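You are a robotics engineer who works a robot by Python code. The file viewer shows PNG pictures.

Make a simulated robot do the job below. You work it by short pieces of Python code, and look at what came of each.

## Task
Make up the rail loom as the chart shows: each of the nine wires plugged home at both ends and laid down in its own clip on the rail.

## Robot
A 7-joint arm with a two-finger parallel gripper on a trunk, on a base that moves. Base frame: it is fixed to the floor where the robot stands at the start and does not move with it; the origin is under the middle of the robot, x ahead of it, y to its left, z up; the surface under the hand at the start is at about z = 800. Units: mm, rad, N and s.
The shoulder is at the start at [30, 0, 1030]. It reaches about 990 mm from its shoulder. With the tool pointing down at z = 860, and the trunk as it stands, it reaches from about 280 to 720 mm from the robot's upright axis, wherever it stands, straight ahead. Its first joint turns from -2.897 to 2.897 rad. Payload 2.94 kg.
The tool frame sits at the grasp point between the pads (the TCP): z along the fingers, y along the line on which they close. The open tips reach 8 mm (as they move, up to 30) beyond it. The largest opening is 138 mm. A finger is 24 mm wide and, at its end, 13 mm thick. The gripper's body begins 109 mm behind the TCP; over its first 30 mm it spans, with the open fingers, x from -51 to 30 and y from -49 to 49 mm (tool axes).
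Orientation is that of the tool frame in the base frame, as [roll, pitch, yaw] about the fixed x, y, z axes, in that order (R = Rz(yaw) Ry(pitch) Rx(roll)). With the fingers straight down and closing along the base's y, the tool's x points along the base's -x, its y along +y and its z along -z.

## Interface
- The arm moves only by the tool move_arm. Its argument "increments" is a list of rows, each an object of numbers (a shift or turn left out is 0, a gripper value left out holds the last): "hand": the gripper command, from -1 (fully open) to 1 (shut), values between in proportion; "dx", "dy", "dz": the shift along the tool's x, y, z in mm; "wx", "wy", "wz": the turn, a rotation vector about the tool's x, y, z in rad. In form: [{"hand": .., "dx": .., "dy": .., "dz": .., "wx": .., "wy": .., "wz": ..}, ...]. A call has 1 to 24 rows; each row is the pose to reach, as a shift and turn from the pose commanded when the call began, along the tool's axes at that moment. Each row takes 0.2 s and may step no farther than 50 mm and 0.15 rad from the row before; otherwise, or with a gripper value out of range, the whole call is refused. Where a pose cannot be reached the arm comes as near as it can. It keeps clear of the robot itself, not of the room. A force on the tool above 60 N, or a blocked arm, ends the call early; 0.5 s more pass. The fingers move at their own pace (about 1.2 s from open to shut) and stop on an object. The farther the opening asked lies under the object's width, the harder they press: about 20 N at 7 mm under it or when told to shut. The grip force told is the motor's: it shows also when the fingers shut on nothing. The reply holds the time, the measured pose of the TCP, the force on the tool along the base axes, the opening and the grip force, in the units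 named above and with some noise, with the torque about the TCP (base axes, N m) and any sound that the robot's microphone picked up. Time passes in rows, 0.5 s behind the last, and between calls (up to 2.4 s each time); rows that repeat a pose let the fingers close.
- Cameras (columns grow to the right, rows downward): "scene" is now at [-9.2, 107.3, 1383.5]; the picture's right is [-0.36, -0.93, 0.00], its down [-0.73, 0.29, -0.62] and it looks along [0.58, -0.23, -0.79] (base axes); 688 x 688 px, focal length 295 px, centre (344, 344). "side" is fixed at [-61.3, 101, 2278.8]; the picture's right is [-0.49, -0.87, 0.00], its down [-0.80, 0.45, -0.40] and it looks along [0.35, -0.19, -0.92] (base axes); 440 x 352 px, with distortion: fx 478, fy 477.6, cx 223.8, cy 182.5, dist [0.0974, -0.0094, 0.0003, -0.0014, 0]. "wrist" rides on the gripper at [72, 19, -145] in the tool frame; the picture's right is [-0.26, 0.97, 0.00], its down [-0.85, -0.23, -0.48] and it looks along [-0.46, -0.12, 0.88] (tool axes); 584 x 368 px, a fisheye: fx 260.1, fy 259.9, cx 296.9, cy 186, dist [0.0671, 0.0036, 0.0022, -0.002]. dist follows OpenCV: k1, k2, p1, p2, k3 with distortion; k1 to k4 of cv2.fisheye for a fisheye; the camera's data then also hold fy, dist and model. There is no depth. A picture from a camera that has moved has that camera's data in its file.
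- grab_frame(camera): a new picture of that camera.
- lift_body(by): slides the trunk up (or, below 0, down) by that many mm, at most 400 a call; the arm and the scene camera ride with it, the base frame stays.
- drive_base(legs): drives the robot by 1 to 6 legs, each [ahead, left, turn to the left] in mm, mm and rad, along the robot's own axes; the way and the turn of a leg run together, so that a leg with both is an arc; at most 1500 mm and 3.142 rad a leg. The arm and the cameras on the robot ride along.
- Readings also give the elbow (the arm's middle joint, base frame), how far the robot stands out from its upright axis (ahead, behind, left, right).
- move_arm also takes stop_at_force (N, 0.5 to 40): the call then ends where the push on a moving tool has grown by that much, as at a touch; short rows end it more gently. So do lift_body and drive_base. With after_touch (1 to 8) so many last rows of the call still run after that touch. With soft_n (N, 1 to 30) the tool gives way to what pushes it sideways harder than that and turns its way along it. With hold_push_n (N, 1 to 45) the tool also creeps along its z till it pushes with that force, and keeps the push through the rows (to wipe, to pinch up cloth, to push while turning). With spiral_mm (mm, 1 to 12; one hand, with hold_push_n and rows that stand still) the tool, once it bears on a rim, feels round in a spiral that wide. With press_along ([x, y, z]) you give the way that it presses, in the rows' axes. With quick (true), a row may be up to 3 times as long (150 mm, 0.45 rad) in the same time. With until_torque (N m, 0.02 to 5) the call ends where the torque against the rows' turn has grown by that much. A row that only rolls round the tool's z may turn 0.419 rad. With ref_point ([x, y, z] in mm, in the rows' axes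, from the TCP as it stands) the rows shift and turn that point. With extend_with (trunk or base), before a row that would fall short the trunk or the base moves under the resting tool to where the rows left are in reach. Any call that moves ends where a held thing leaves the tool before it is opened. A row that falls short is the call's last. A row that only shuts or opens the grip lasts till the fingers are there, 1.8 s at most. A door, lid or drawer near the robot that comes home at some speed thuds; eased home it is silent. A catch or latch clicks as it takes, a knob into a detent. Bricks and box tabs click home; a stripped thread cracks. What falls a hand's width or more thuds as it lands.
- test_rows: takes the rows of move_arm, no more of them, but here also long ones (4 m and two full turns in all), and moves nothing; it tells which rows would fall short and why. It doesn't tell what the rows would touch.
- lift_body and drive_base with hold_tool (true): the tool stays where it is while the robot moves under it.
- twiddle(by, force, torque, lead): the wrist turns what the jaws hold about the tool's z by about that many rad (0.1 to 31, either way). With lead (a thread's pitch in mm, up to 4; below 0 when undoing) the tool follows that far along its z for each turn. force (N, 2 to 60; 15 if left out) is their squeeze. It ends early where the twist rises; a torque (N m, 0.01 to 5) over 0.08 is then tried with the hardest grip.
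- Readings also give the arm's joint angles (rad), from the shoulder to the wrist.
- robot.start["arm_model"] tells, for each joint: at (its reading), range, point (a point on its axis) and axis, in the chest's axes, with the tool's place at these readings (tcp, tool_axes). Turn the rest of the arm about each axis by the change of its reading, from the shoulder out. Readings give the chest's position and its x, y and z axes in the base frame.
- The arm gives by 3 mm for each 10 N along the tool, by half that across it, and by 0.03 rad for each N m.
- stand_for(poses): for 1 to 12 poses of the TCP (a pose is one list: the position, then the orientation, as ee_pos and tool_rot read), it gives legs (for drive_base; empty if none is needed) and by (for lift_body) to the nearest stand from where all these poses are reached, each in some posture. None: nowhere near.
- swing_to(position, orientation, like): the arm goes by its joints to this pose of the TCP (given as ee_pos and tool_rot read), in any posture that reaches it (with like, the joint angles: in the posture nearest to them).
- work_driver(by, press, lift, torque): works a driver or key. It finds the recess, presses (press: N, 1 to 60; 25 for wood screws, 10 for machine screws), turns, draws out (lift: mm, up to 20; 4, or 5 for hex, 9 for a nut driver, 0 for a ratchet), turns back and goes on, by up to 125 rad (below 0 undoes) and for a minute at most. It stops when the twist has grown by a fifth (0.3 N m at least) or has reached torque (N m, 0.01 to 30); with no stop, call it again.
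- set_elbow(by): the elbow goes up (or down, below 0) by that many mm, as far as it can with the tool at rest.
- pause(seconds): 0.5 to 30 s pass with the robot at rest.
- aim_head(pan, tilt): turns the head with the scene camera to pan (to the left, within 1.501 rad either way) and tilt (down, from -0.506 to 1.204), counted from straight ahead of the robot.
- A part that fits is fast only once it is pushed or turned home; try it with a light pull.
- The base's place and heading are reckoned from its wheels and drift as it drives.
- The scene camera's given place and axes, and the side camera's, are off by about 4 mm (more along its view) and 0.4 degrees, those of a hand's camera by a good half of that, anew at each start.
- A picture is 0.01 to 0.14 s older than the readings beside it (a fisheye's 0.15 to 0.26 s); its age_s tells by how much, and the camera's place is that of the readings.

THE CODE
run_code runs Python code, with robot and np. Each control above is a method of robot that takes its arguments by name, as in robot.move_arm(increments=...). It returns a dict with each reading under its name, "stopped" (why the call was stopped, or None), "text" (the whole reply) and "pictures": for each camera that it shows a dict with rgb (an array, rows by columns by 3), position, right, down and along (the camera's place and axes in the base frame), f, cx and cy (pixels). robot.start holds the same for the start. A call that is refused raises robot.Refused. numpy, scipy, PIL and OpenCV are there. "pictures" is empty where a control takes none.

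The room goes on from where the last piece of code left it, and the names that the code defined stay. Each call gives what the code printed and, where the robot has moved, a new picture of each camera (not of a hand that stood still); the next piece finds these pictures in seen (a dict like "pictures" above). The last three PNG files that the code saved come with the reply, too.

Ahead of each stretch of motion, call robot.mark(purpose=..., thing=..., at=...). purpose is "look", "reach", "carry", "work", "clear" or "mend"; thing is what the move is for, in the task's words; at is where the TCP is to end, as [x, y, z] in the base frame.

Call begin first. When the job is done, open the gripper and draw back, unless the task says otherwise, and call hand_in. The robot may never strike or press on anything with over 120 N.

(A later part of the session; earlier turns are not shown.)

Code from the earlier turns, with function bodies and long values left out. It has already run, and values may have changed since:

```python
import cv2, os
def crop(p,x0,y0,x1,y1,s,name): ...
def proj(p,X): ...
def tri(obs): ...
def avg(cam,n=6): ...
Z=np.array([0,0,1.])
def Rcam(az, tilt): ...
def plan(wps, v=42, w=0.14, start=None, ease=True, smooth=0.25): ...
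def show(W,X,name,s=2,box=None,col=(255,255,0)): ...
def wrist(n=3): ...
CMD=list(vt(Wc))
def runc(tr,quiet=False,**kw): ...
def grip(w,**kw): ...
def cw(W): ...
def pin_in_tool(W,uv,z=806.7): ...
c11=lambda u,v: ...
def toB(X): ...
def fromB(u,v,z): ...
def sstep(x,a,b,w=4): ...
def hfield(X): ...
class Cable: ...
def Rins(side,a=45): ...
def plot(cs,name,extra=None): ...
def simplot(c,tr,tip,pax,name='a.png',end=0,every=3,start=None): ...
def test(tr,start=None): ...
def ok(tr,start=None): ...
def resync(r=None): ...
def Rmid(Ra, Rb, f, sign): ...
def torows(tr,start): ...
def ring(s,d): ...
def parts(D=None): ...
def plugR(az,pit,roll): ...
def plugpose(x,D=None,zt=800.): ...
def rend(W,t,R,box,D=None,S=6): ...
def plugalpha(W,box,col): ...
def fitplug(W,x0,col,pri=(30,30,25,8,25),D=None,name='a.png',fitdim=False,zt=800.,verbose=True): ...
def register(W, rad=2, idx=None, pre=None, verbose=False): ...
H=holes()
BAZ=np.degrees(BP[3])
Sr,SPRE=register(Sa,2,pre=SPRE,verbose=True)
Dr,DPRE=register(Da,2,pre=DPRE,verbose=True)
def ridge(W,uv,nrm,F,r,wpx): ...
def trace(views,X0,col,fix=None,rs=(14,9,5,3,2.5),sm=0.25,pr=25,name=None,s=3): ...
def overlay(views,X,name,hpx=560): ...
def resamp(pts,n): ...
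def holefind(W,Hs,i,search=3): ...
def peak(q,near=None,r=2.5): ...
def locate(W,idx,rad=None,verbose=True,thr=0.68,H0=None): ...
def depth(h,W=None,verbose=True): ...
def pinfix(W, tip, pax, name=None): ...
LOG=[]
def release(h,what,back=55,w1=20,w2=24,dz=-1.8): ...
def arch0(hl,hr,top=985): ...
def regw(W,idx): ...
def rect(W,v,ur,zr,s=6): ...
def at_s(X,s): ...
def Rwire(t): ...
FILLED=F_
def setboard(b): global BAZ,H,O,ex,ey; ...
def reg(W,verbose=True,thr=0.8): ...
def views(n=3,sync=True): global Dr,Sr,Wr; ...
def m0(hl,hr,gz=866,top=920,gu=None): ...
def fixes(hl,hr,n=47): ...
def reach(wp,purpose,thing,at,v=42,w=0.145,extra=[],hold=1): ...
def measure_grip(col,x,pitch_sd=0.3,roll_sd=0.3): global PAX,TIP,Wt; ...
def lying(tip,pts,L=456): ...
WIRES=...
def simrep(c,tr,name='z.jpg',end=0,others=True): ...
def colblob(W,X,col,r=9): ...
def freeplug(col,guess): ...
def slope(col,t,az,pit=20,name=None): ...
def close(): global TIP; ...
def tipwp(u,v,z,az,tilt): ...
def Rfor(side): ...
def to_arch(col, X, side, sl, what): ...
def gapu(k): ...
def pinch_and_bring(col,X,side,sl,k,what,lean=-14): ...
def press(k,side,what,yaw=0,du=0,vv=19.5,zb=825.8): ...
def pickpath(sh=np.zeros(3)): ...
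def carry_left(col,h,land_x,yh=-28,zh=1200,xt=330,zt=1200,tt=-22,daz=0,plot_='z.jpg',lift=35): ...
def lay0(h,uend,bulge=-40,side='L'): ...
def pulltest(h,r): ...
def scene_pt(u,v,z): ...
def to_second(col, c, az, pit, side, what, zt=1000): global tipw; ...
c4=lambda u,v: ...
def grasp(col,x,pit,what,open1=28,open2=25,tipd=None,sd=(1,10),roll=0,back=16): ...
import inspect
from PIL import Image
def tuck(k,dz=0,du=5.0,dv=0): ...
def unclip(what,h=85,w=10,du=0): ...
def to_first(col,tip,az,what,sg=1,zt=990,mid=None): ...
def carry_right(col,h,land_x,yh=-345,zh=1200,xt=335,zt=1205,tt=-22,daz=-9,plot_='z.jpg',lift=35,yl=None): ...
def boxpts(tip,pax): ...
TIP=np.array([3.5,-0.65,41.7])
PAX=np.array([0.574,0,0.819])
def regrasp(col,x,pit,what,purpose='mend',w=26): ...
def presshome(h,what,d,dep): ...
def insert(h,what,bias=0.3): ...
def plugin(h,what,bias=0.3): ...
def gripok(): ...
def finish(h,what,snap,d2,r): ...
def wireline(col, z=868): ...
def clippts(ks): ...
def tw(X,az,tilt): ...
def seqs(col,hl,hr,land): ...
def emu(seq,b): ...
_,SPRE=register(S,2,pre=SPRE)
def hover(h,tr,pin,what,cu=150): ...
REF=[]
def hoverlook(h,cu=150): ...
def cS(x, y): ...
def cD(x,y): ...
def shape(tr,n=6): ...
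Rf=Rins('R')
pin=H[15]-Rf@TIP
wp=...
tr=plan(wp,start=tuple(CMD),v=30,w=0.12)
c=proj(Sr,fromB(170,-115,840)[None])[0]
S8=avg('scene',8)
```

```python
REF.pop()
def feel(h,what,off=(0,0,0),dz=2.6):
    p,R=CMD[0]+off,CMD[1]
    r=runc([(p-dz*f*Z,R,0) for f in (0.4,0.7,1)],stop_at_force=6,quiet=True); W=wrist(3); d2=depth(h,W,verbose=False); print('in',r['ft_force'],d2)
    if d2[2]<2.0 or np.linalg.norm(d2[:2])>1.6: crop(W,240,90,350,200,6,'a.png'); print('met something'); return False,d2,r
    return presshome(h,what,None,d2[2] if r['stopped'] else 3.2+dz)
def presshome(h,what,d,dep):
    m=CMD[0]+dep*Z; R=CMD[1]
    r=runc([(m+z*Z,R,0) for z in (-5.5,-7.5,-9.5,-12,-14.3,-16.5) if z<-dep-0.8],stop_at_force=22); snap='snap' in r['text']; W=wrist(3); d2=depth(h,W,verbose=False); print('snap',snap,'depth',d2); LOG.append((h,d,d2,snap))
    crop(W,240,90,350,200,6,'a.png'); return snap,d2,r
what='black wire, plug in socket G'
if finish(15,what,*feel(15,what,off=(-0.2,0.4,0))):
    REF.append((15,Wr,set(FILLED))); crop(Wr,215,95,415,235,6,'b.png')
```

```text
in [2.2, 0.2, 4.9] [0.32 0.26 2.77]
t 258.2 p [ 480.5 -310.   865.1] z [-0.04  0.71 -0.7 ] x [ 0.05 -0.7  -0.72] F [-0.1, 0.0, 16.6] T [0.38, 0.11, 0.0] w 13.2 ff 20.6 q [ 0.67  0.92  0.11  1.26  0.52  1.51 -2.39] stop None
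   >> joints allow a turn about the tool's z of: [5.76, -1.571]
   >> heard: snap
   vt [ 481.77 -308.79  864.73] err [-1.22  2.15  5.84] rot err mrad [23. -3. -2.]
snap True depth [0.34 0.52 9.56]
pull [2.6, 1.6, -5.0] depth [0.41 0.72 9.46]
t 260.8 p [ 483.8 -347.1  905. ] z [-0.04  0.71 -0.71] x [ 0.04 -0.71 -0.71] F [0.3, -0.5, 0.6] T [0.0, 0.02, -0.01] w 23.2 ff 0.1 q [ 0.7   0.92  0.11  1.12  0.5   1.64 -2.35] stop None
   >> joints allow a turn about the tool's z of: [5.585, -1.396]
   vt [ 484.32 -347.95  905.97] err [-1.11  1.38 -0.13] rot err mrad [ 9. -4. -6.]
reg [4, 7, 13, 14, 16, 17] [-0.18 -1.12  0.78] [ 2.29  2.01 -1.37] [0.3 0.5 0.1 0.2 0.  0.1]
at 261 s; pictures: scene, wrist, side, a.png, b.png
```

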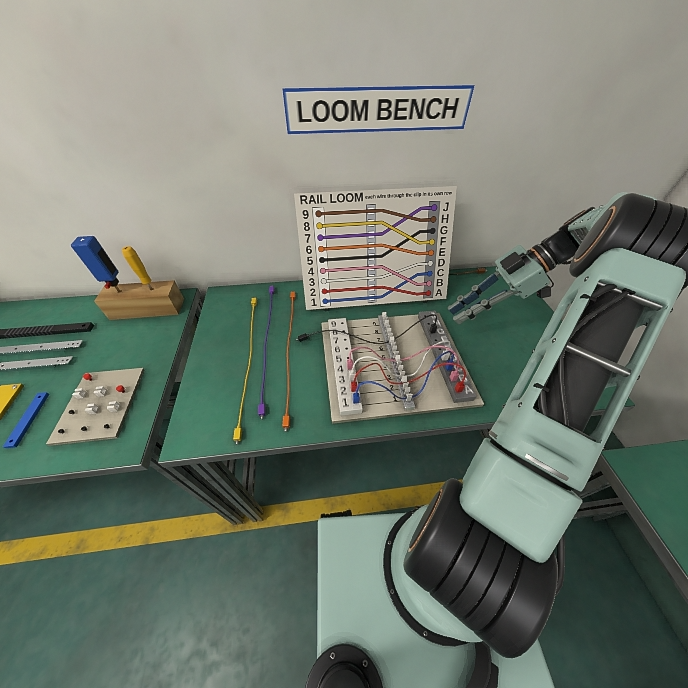

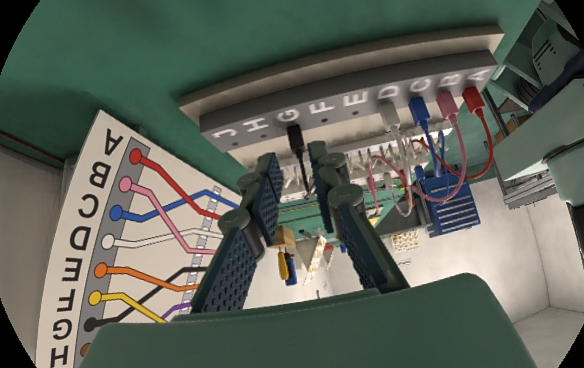

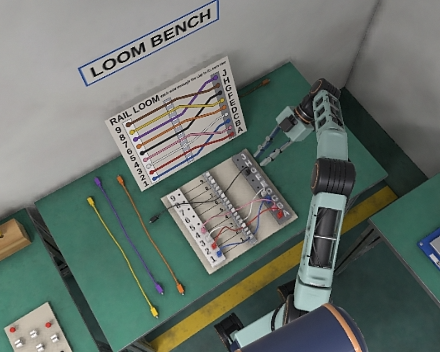

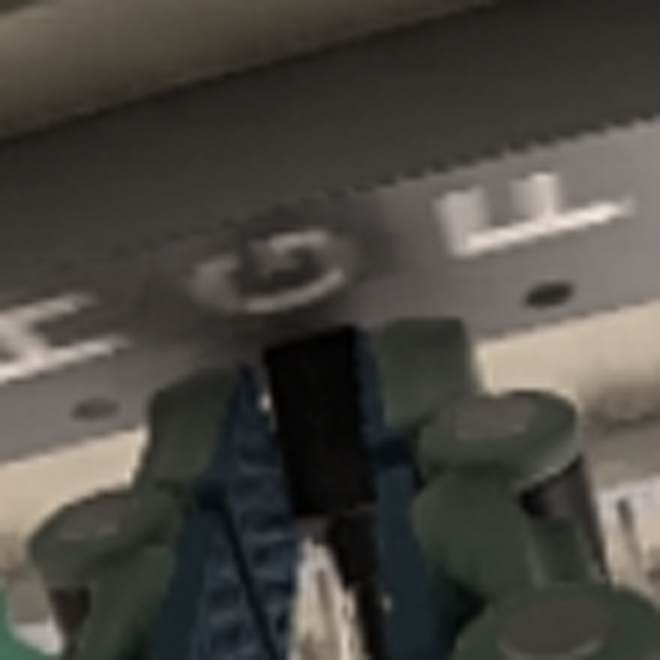

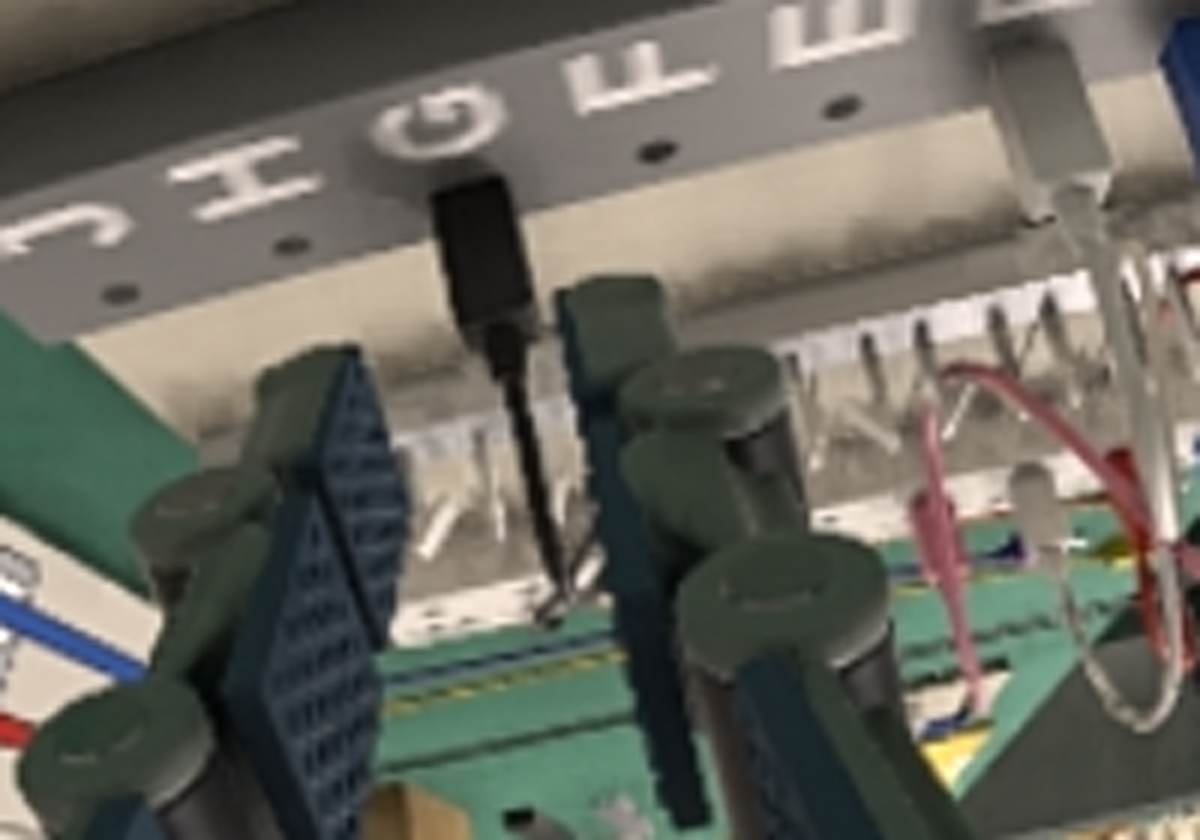

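```python
src=inspect.getsource(insert).replace("(-1.8,0),(-3.2,0))","(-1.8,0),(-3.2,0),(-4.5,0))").replace("d2[2]<2.0","d2[2]<1.7").replace("else 3.2)","else 4.5)")
import linecache
def defsrc(src,name):
    linecache.cache[name]=(len(src),None,src.splitlines(True),name); exec(compile(src,name,'exec'),globals())
defsrc(src,'<insert2>'); WIRES.pop('black',None)
c=freeplug('black',fromB(197,108,812)); print(toB(c))
X0=resamp([H[15]-9*Z,H[15]+12*Z,H[15]+33*Z,fromB(180,-218,892),fromB(173,-175,880),fromB(165,-115,835),fromB(185,-50,825),fromB(205,0,833),fromB(205,45,832),c,c+plugR(100,20,0)@[21,0,0]],61)
X,cnt=trace([Sr,Dr],X0,'black',fix={0:H[15]-9*Z},rs=(12,8,5,3,2.5),name='c.png'); print(toB(X)[::3].round().tolist())
d=X[-3]-X[-8]; az=np.degrees(np.arctan2(d[1],d[0]))%360; pit=np.degrees(np.arctan2(-d[2],np.hypot(d[0],d[1]))); print(az,pit)
if 80<az<125:
    out=to_second('black',c,az,20,'L','black wire, second plug'); print(toB(out[0]))
```

```text
plug centre scene [495.52  54.5  813.  ] side [496.57  54.89 813.  ]
[[220.2  108.29 813.  ]]
[[180.0, -230.0, 822.0], [178.0, -230.0, 845.0], [178.0, -230.0, 868.0], [179.0, -224.0, 889.0], [177.0, -204.0, 893.0], [173.0, -184.0, 883.0], [170.0, -165.0, 869.0], [166.0, -147.0, 853.0], [163.0, -129.0, 838.0], [162.0, -108.0, 827.0], [165.0, -86.0, 822.0], [172.0, -64.0, 821.0], [182.0, -43.0, 825.0], [193.0, -22.0, 829.0], [204.0, -0.0, 832.0], [211.0, 21.0, 834.0], [217.0, 41.0, 831.0], [221.0, 61.0, 824.0], [222.0, 81.0, 815.0], [219.0, 103.0, 807.0], [211.0, 129.0, 803.0]]
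102.02838074334288 19.044776414121866
t 265.7 p [504.5  24.6 886.2] z [-0.09  0.41 -0.91] x [-0.18  0.89  0.42] F [0.5, 0.6, -0.1] T [-0.01, -0.03, 0.0] w 34.3 ff 0.1 q [-0.34  0.64 -0.3   1.55  0.68  1.14  1.1 ] stop None
   >> joints allow a turn about the tool's z of: [2.094, -5.236]
   vt [505.07  23.51 887.76] err [ 1.75 -0.22  2.92] rot err mrad [-0.  2. -2.]
reg [6, 7, 8] [-1.09 -0.38  0.57] [ 0.55 -1.41 -0.4 ] [0.  0.  0.1]
plug tip [495.79  72.8  801.07] az,pitch,roll [94.08 30.51 -1.32] dims [] cost 1.26
[[221.21 126.37 801.07]]
at 266 s; pictures: scene, wrist, side, c.png, a.png, b.png
```

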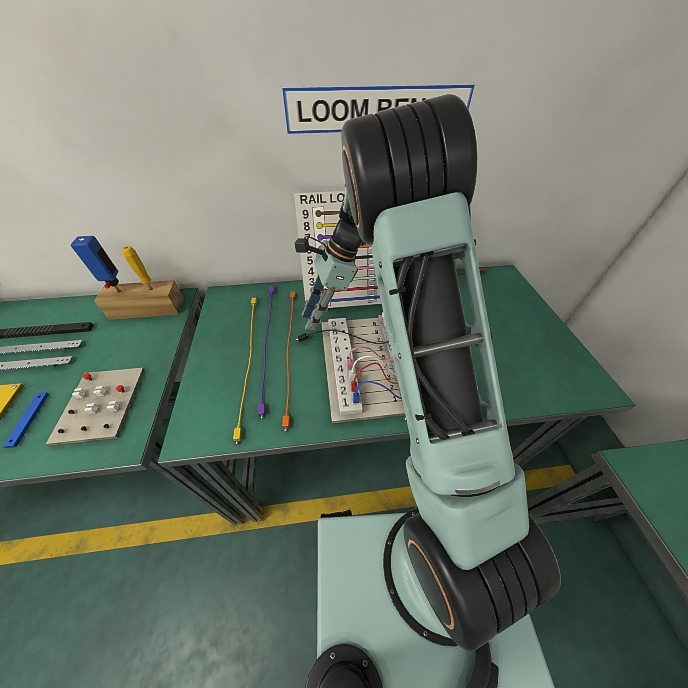

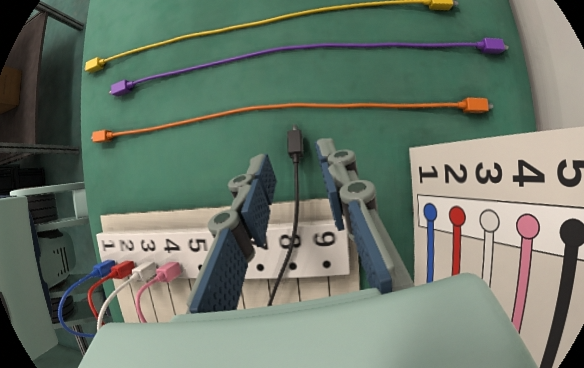

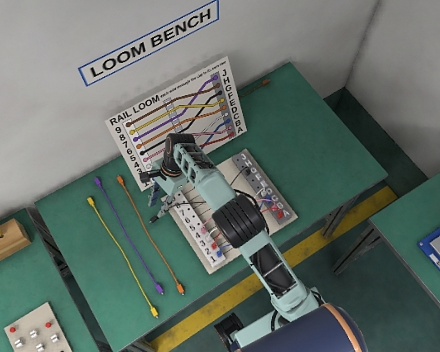

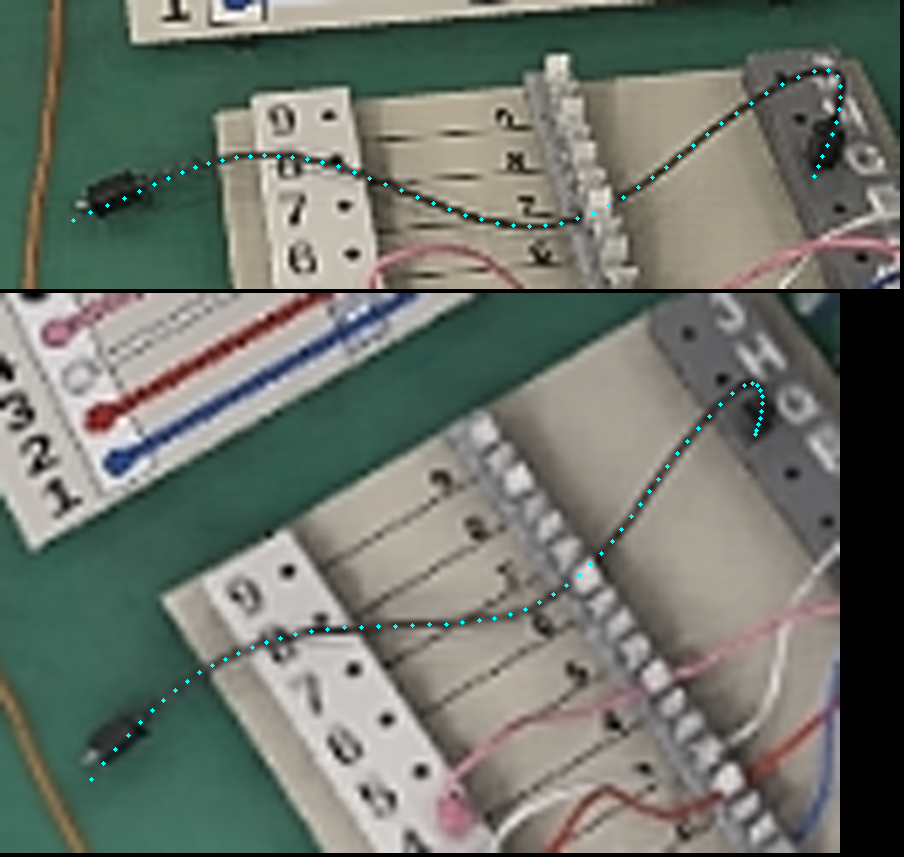

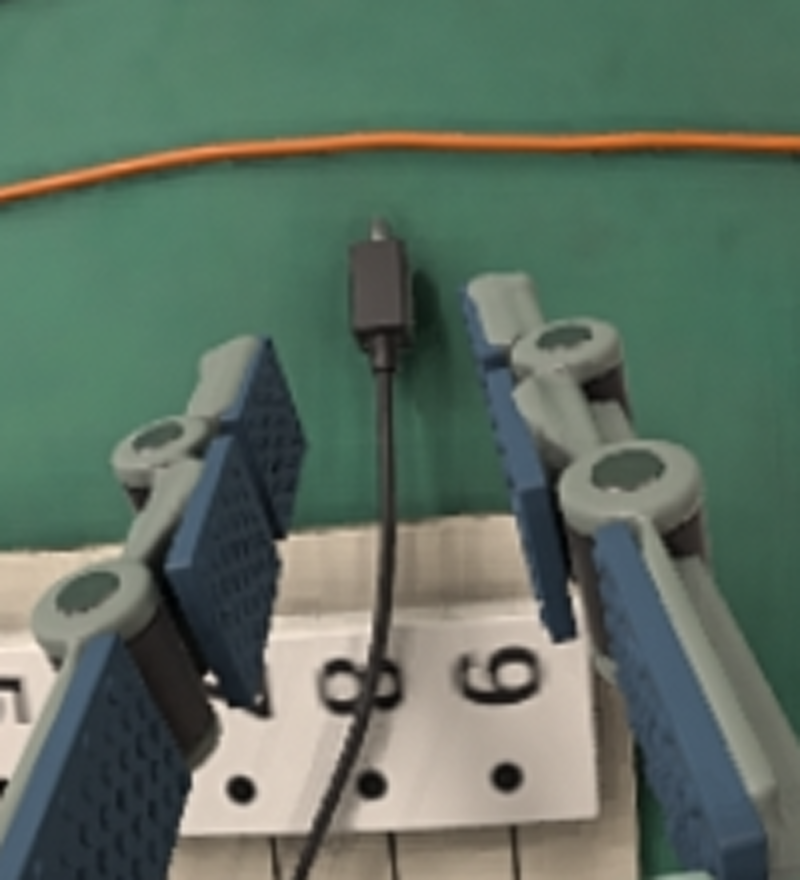

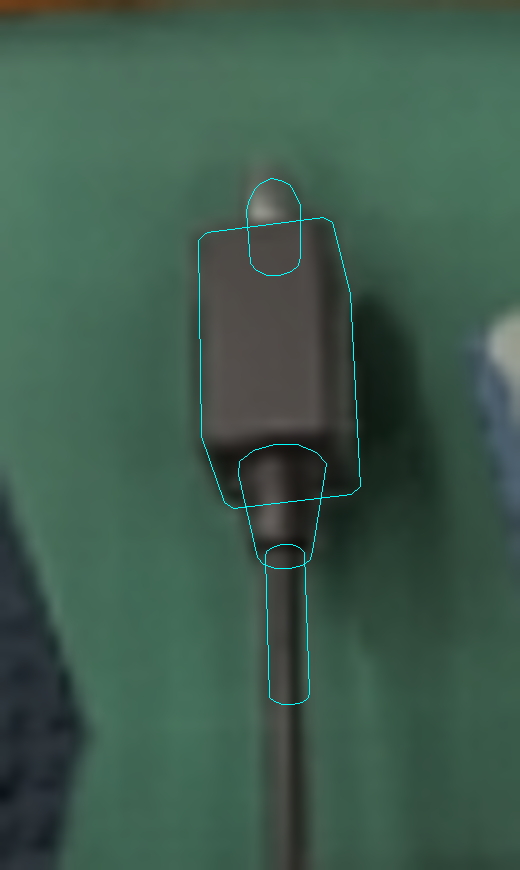

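```python
src=inspect.getsource(fitplug)
old=src[src.index("    if col=='black': al="):src.index("    good=(resid")]
src=src.replace(old,"""    if col=='black':
        df=(c[...,1]-c[...,0]).astype(np.float32); bg=np.maximum(cv2.dilate(cv2.GaussianBlur(df,(0,0),0.7),np.ones((5,5),np.uint8)),10); al=np.clip((0.92*bg-df)/(0.92*bg+3),0,1); resid=resid*0
""")
defsrc(src,'<fit2>')
for p0 in (15,28):
    out=fitplug(Wr,[495.8,74,94,p0,0],'black',pri=(30,30,25,10,25),name='b.png'); print(toB(out[0]))
```

```text
plug tip [495.27  73.81 801.17] az,pitch,roll [93.82 27.49  2.08] dims [] cost 0.22
[[220.77 127.41 801.17]]
plug tip [495.23  73.57 801.13] az,pitch,roll [94.06 28.64  2.39] dims [] cost 0.22
[[220.72 127.17 801.13]]
at 266 s; pictures: b.png
```

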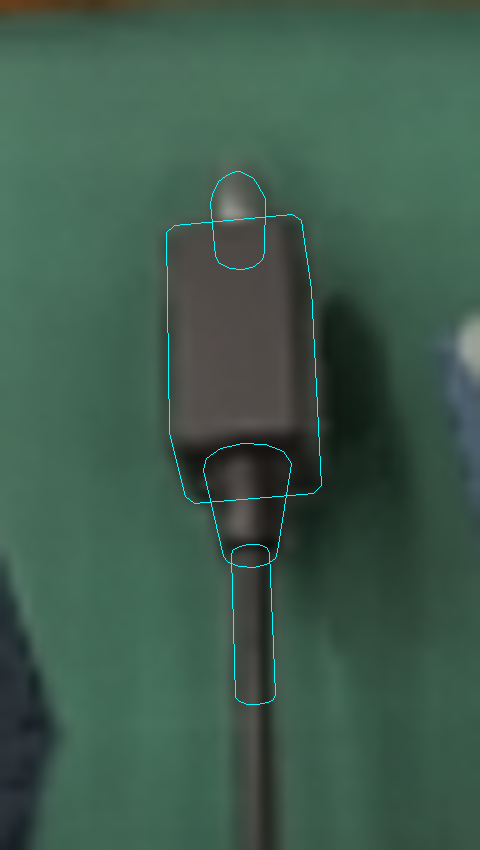

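```python
S8,_=register(avg('scene',12),2,pre=SPRE); ims=[]
def drawplug(W,x,box,S=10):
    t,R=plugpose(x,None,800.); im=cv2.resize(W['rgb'][box[1]:box[3],box[0]:box[2]],None,fx=S,fy=S,interpolation=cv2.INTER_CUBIC)
    for Pp in parts(None):
        uv=((proj(W,Pp@R.T+t)-box[:2]+.5)*S-.5); cv2.polylines(im,[cv2.convexHull(uv.round().astype(np.int32))],True,(0,255,255),1)
    return im
for p0 in (20,28):
    o=fitplug(Wr,[495.8,74,94,p0,0],'black',pri=(30,30,25,0.3,25),name=None); ims.append(drawplug(S8,o[2],(288,325,338,350),24))
Image.fromarray(np.vstack(ims)).save('a.png')
```

```text
plug tip [495.3   74.87 802.5 ] az,pitch,roll [93.   20.17  1.69] dims [] cost 0.25
plug tip [495.22  73.73 801.16] az,pitch,roll [93.97 28.    2.45] dims [] cost 0.22
at 266 s; pictures: a.png
```

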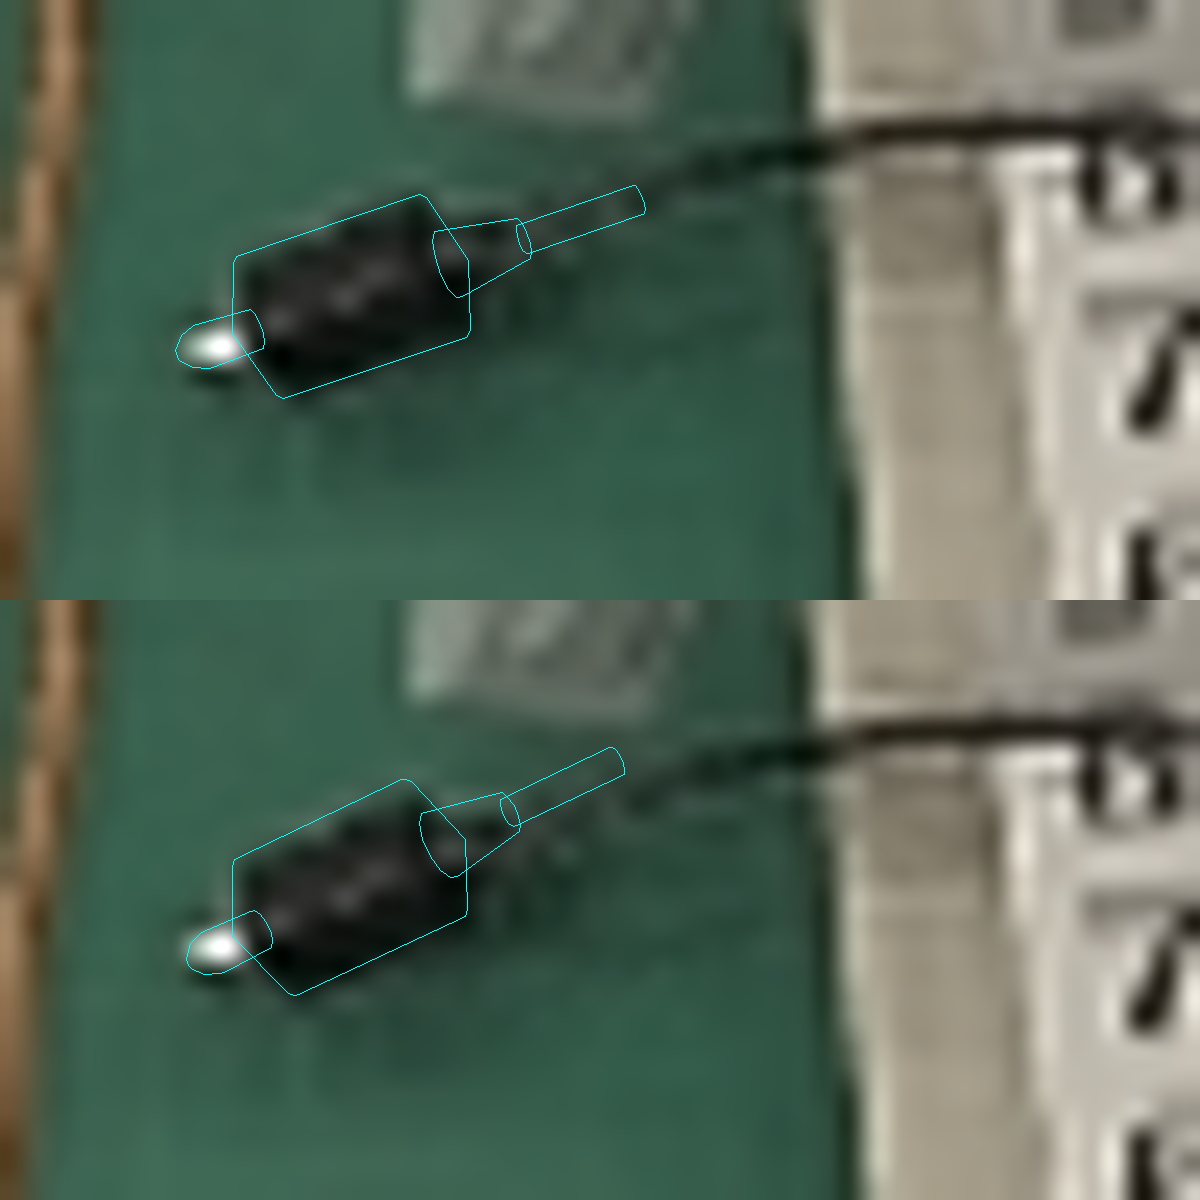

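```python
x=grasp('black',[495.3,74.8,93,21,0],21,'black wire, second plug',sd=(0.5,10))
if x is not None and gripok(): r=close(); print(TIP,PAX)
```

```text
plug tip [495.38  74.72 802.25] az,pitch,roll [92.96 21.24  1.43] dims [] cost 0.24
apex [[197.0, 99.0, 806.0], [210.0, 99.0, 806.0], [232.0, 99.0, 806.0], [245.0, 98.0, 806.0]]
t 267.3 p [496.9  41.7 836.8] z [-0.02  0.4  -0.92] x [-0.04  0.91  0.4 ] F [-0.3, 0.3, -0.9] T [0.0, -0.03, 0.02] w 25.0 ff 0.1 q [-0.4   0.67 -0.32  1.68  0.78  0.95  1.17] stop None
   >> joints allow a turn about the tool's z of: [1.92, -5.411]
   vt [494.7   42.03 836.28] err [-2.92 -2.14 -2.04] rot err mrad [-6.  6. -1.]
plug tip [494.8   75.32 802.56] az,pitch,roll [93.28 21.2   5.02] dims [] cost 0.38
tip in tool [16.64  0.46 44.09] axis [ 0.71 -0.    0.7 ] along 42.939751135941044 across -19.40548739404337
t 267.9 p [496.9  41.7 836.8] z [-0.02  0.4  -0.92] x [-0.04  0.91  0.4 ] F [0.0, -0.1, 0.1] T [0.0, 0.0, -0.01] w 13.3 ff 19.4 q [-0.4   0.67 -0.32  1.68  0.78  0.95  1.17] stop None
   >> mean force: [0.51, 0.19, 0.26]
   >> joints allow a turn about the tool's z of: [1.92, -5.411]
   vt [494.77  42.03 836.39] err [-2.85 -2.15 -1.93] rot err mrad [-6.  6. -1.]
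pin px shift along,across -0.5 0.35 width px 6.1 -> [16.26 -0.36 44.01]
[16.26 -0.36 44.01] [0.71 0.   0.7 ]
at 268 s; pictures: scene, wrist, side, b.png
```

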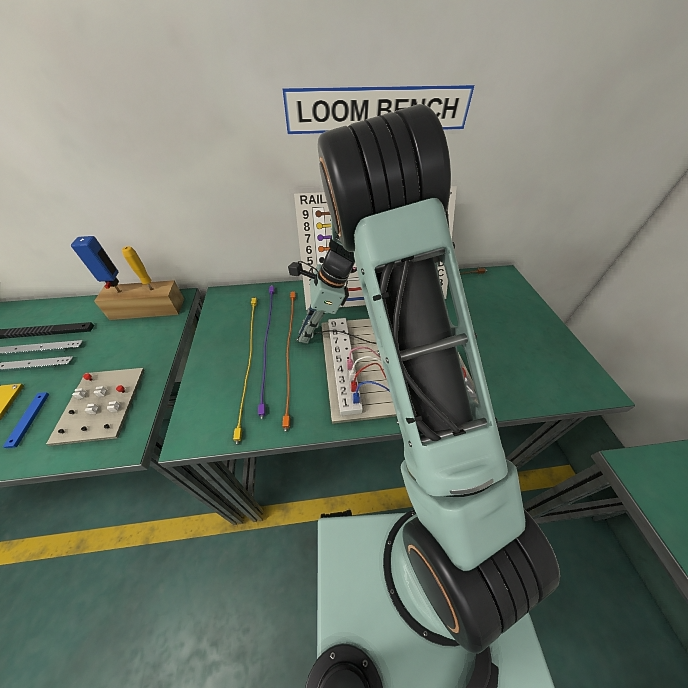

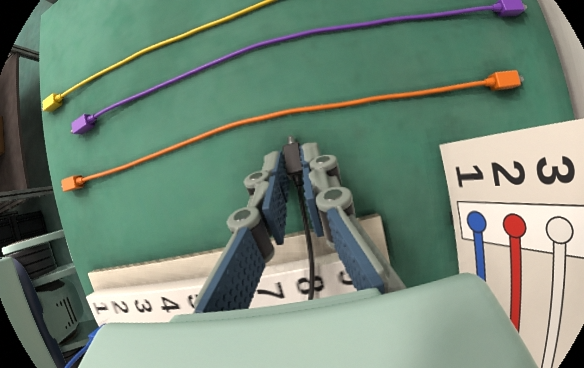

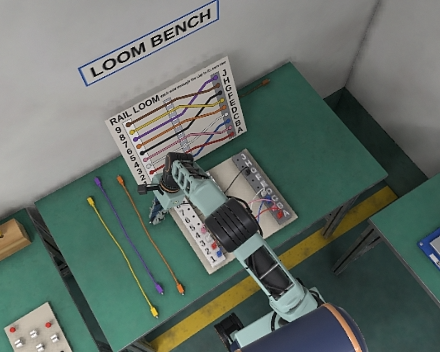

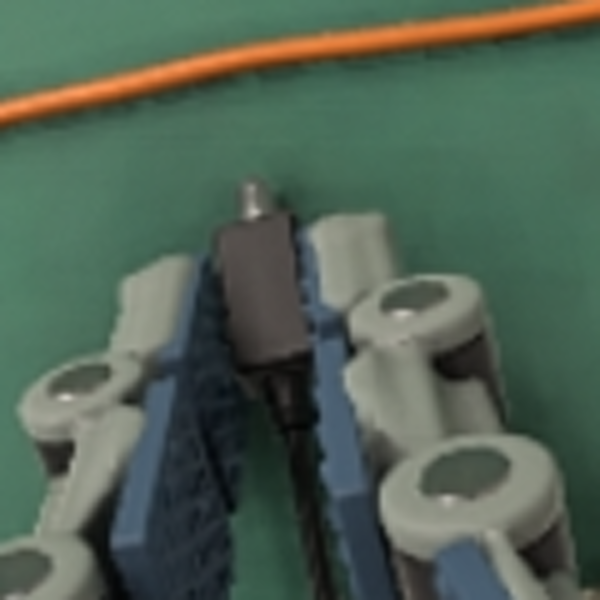

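```python
def carry2(col,h,hfirst,what,u1,u2,u3,az1=None,v1=120,v2=88):
    L=h<9; Rf=Rins('L' if L else 'R',np.degrees(np.arctan2(PAX[0],PAX[2]))); pin=H[h]-Rf@TIP; u=30*(h%9); V=(lambda v:v) if L else (lambda v:-230-v); azf=BAZ+(90 if L else 270)
    az0=np.degrees(np.arctan2(CMD[1][1,0],CMD[1][0,0]))%360; t0=np.degrees(np.arcsin(CMD[1][2,0])); A=lambda f:az0+(azf-az0)*f
    wp=[tipwp(u1,V(v1),850,A(0.2),t0-3),tipwp(u2,V(v2),945,A(0.5),1),tipwp(u3,V(42),985,A(0.85),-26),tipwp(u+0.12*(u3-u),V(11),928,azf,-42),(pin+[0,0,38],Rf),(pin+[0,0,15],Rf)]
    print([np.linalg.norm(w_[0]+w_[1]@TIP-H[hfirst]).round() for w_ in wp])
    r=reach(wp,'carry',what,pin+15*Z,v=34,w=0.12,extra=[(pin-15*Z,Rf,0)])
    if r: hoverlook(h)
    return r
r=carry2('black',4,15,'black wire, second plug to socket 5',212,192,152,v1=124)
```

```text
[np.float64(356.0), np.float64(338.0), np.float64(314.0), np.float64(266.0), np.float64(241.0), np.float64(238.0)]
t 271.4 p [402.7 -40.4 888.7] z [ 0.04 -0.7  -0.71] x [-0.04  0.71 -0.7 ] F [-0.2, 0.0, -0.4] T [0.03, -0.02, 0.02] w 13.3 ff 19.6 q [-1.12  0.71 -0.64  1.74 -0.3   1.2   2.2 ] stop None
   >> joints allow a turn about the tool's z of: [1.92, -5.76]
   vt [400.63 -39.65 888.  ] err [-2.04  0.95 -0.24] rot err mrad [  8.   5. -11.]
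reg [4, 5, 6, 7, 8] [-0.05 -0.68 -0.72] [ 1.02  1.15 -1.17] [0.1 0.1 0.2 0.2 0.1]
board shift [-1.83 -1.5   1.08] rot mrad [ 0.18 -2.8  -7.17] res {4: 0.1, 5: 0.0, 6: 0.2, 7: 0.2, 8: 0.1}
[  0.63  -2.35 -13.69]
at 271 s; pictures: scene, wrist, side, a.png, b.png, c.png
```

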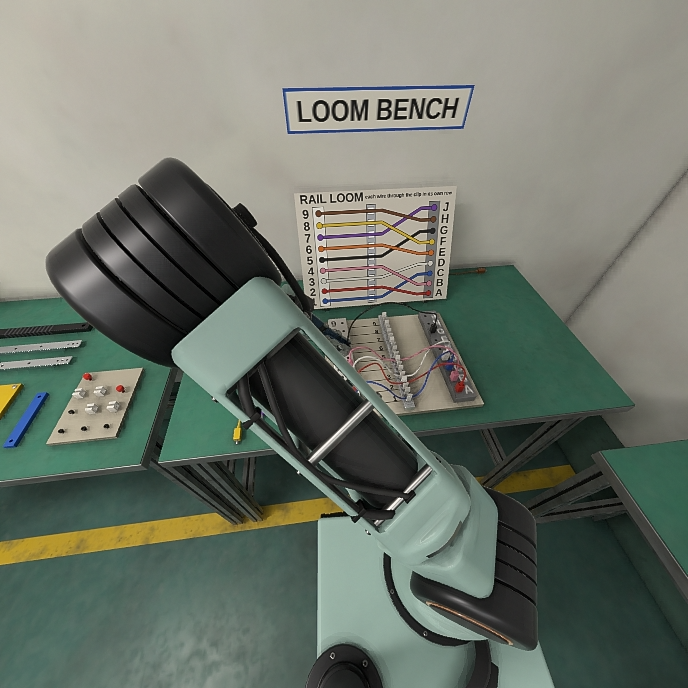

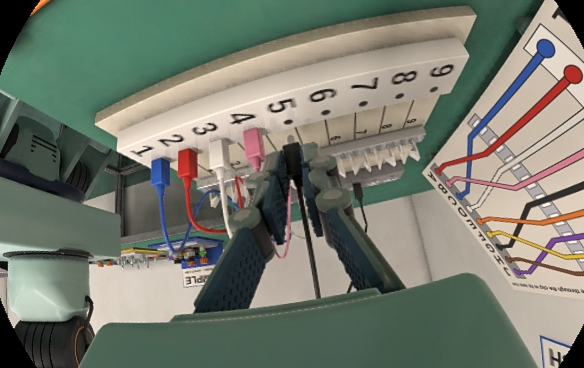

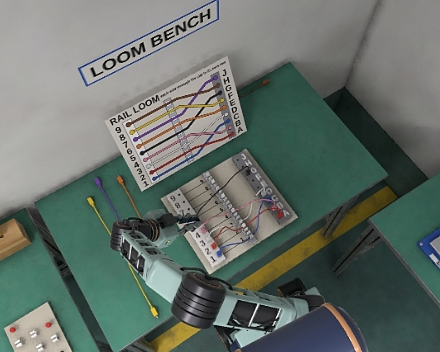

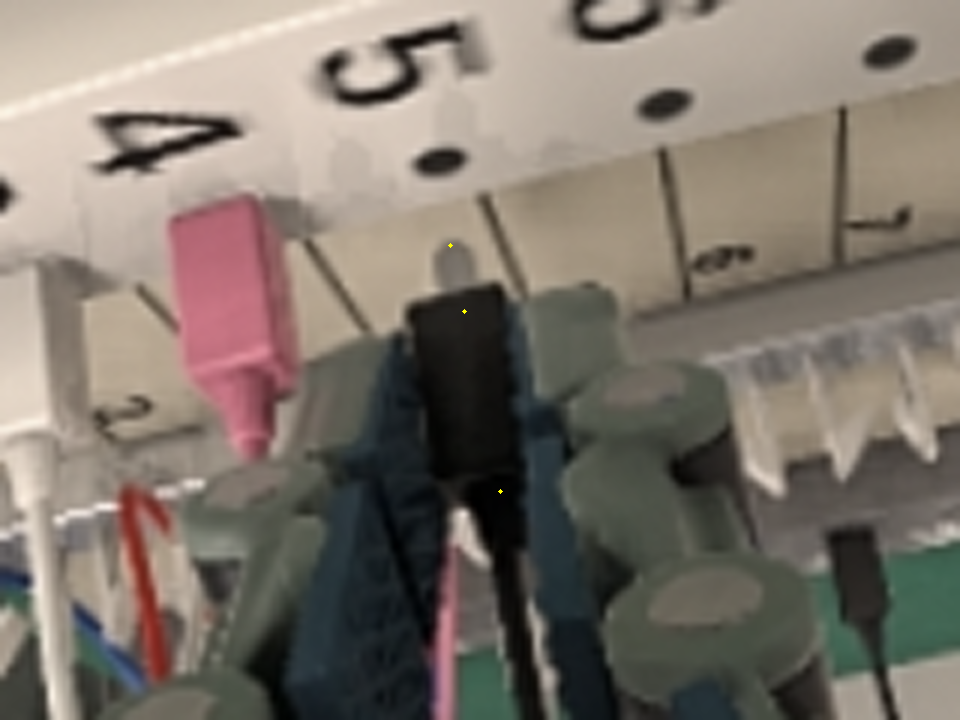

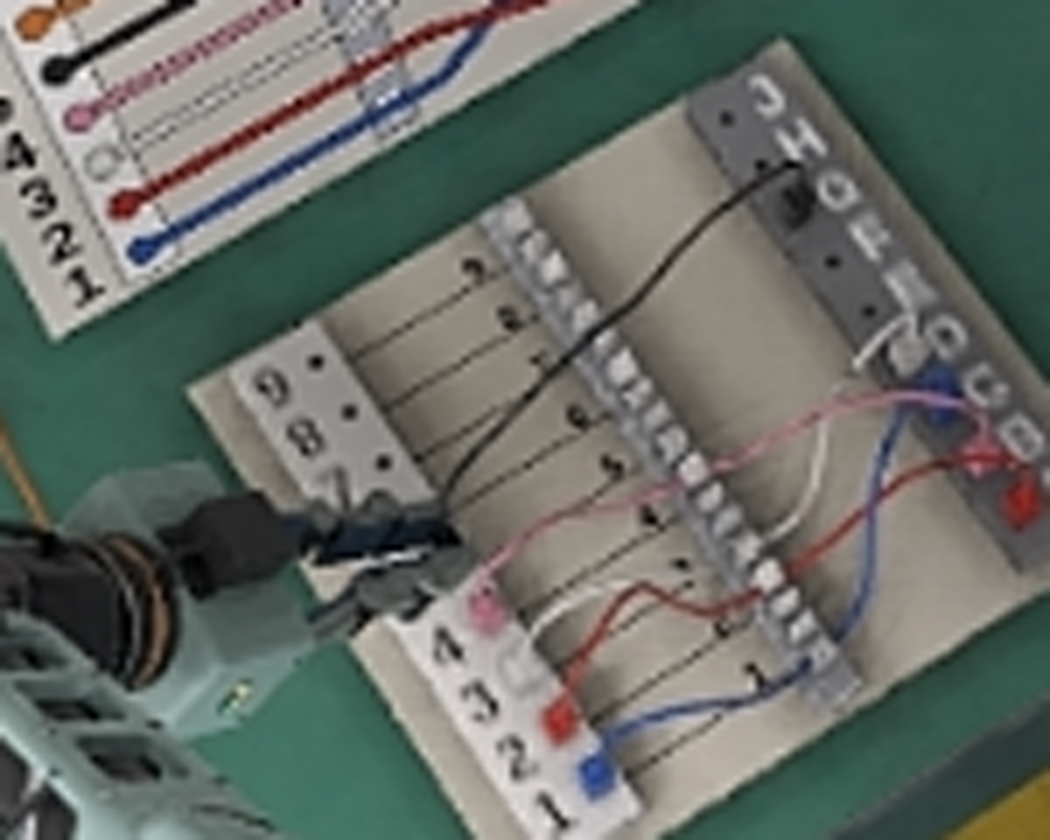

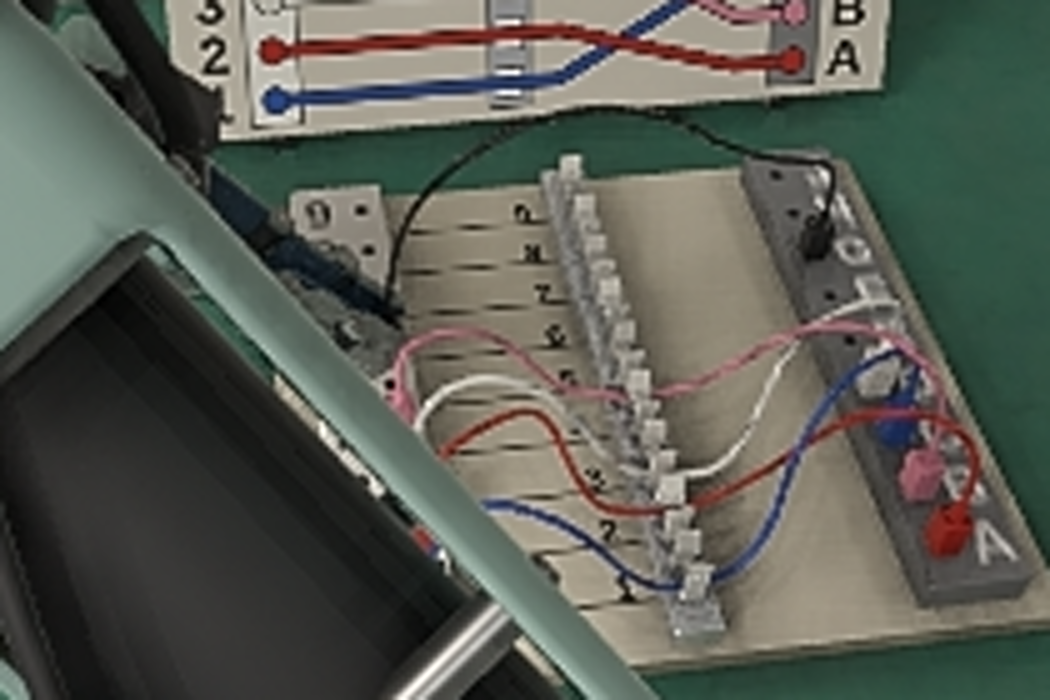

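```python
p,R=CMD[0]-24*Z,CMD[1]; o=ok([(p-6*Z,R,0),(p,R,20),(p-55*R[:,2],R,20)]); print(o)
if o[0]:
    if plugin(4,'black wire, plug in socket 5'):
        REF.append((4,Wr,set(FILLED))); crop(Wr,215,95,415,235,6,'b.png')
        X0=resamp([H[4]-9*Z,H[4]+12*Z,H[4]+33*Z,fromB(121,-4,895),fromB(128,-35,950),fromB(145,-105,982),fromB(165,-165,945),fromB(178,-220,897),H[15]+33*Z,H[15]+12*Z,H[15]-9*Z],47)
        X,cnt=trace([Sr,Dr,Wr],X0,'black',fix=fixes(4,15),name='c.png'); print(cnt.sum(1)); print(toB(X)[::3].round().tolist()); print(at_s(X,214))
```

```text
(True, 'every row is in reach')
d [  0.61  -2.05 -13.68]
d1 [-0.54 -0.93 -8.01]
t 274.0 p [403.1 -43.1 870. ] z [ 0.04 -0.7  -0.71] x [-0.05  0.71 -0.7 ] F [0.7, -0.1, 0.1] T [0.01, -0.03, 0.01] w 13.3 ff 19.3 q [-1.12  0.74 -0.63  1.75 -0.29  1.16  2.21] stop stopped in row 6: the force on the tool changed by as much as was asked; the commanded pose now lies on the row's line, as far along as the tool got
   >> joints allow a turn about the tool's z of: [1.92, -5.76]
   >> stopped in row 6: the force on the tool changed by as much as was asked; the commanded pose now lies on the row's line, as far along as the tool got
in [0.7, -0.1, 0.1] [-0.28 -0.85  4.07]
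t 275.4 p [403.2 -42.3 865.1] z [ 0.04 -0.71 -0.71] x [-0.05  0.7  -0.71] F [0.3, 2.3, 18.0] T [-0.25, 0.05, 0.02] w 13.3 ff 20.0 q [-1.11  0.76 -0.63  1.75 -0.29  1.16  2.22] stop None
   >> joints allow a turn about the tool's z of: [1.92, -5.76]
   >> heard: snap
   vt [401.72 -40.93 863.8 ] err [ 0.39 -0.31  6.03] rot err mrad [-7. -2.  3.]
snap True depth [ 0.22 -1.67  8.49]
pull [2.9, -0.6, -8.4] depth [-0.28 -0.62  8.98]
t 278.0 p [398.8  -2.9 905.5] z [ 0.04 -0.71 -0.71] x [-0.05  0.71 -0.71] F [0.1, -0.5, 0.5] T [0.0, -0.01, 0.03] w 23.4 ff 0.0 q [-1.16  0.72 -0.63  1.65 -0.28  1.3   2.21] stop None
   >> joints allow a turn about the tool's z of: [1.92, -5.76]
   vt [398.55   0.52 904.61] err [-0.5   2.46 -0.09] rot err mrad [-2. -1.  4.]
reg [5, 6, 7, 8] [-0.8   0.99 -0.05] [-1.07 -0.37 -0.52] [0.1 0.3 0.1 0.1]
[37 41 22]
[[120.0, 1.0, 822.0], [120.0, -0.0, 851.0], [120.0, -1.0, 882.0], [119.0, -5.0, 913.0], [116.0, -14.0, 943.0], [115.0, -32.0, 967.0], [119.0, -57.0, 981.0], [126.0, -89.0, 983.0], [137.0, -122.0, 977.0], [148.0, -149.0, 967.0], [157.0, -172.0, 954.0], [165.0, -194.0, 938.0], [172.0, -213.0, 917.0], [177.0, -226.0, 890.0], [179.0, -230.0, 861.0], [180.0, -229.0, 832.0]]
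(array([ 415.25, -147.18,  983.37]), array([ 0.32, -0.95, -0.06]), np.float64(466.7669925750105))
at 278 s; pictures: scene, wrist, side, a.png, b.png, c.png
```

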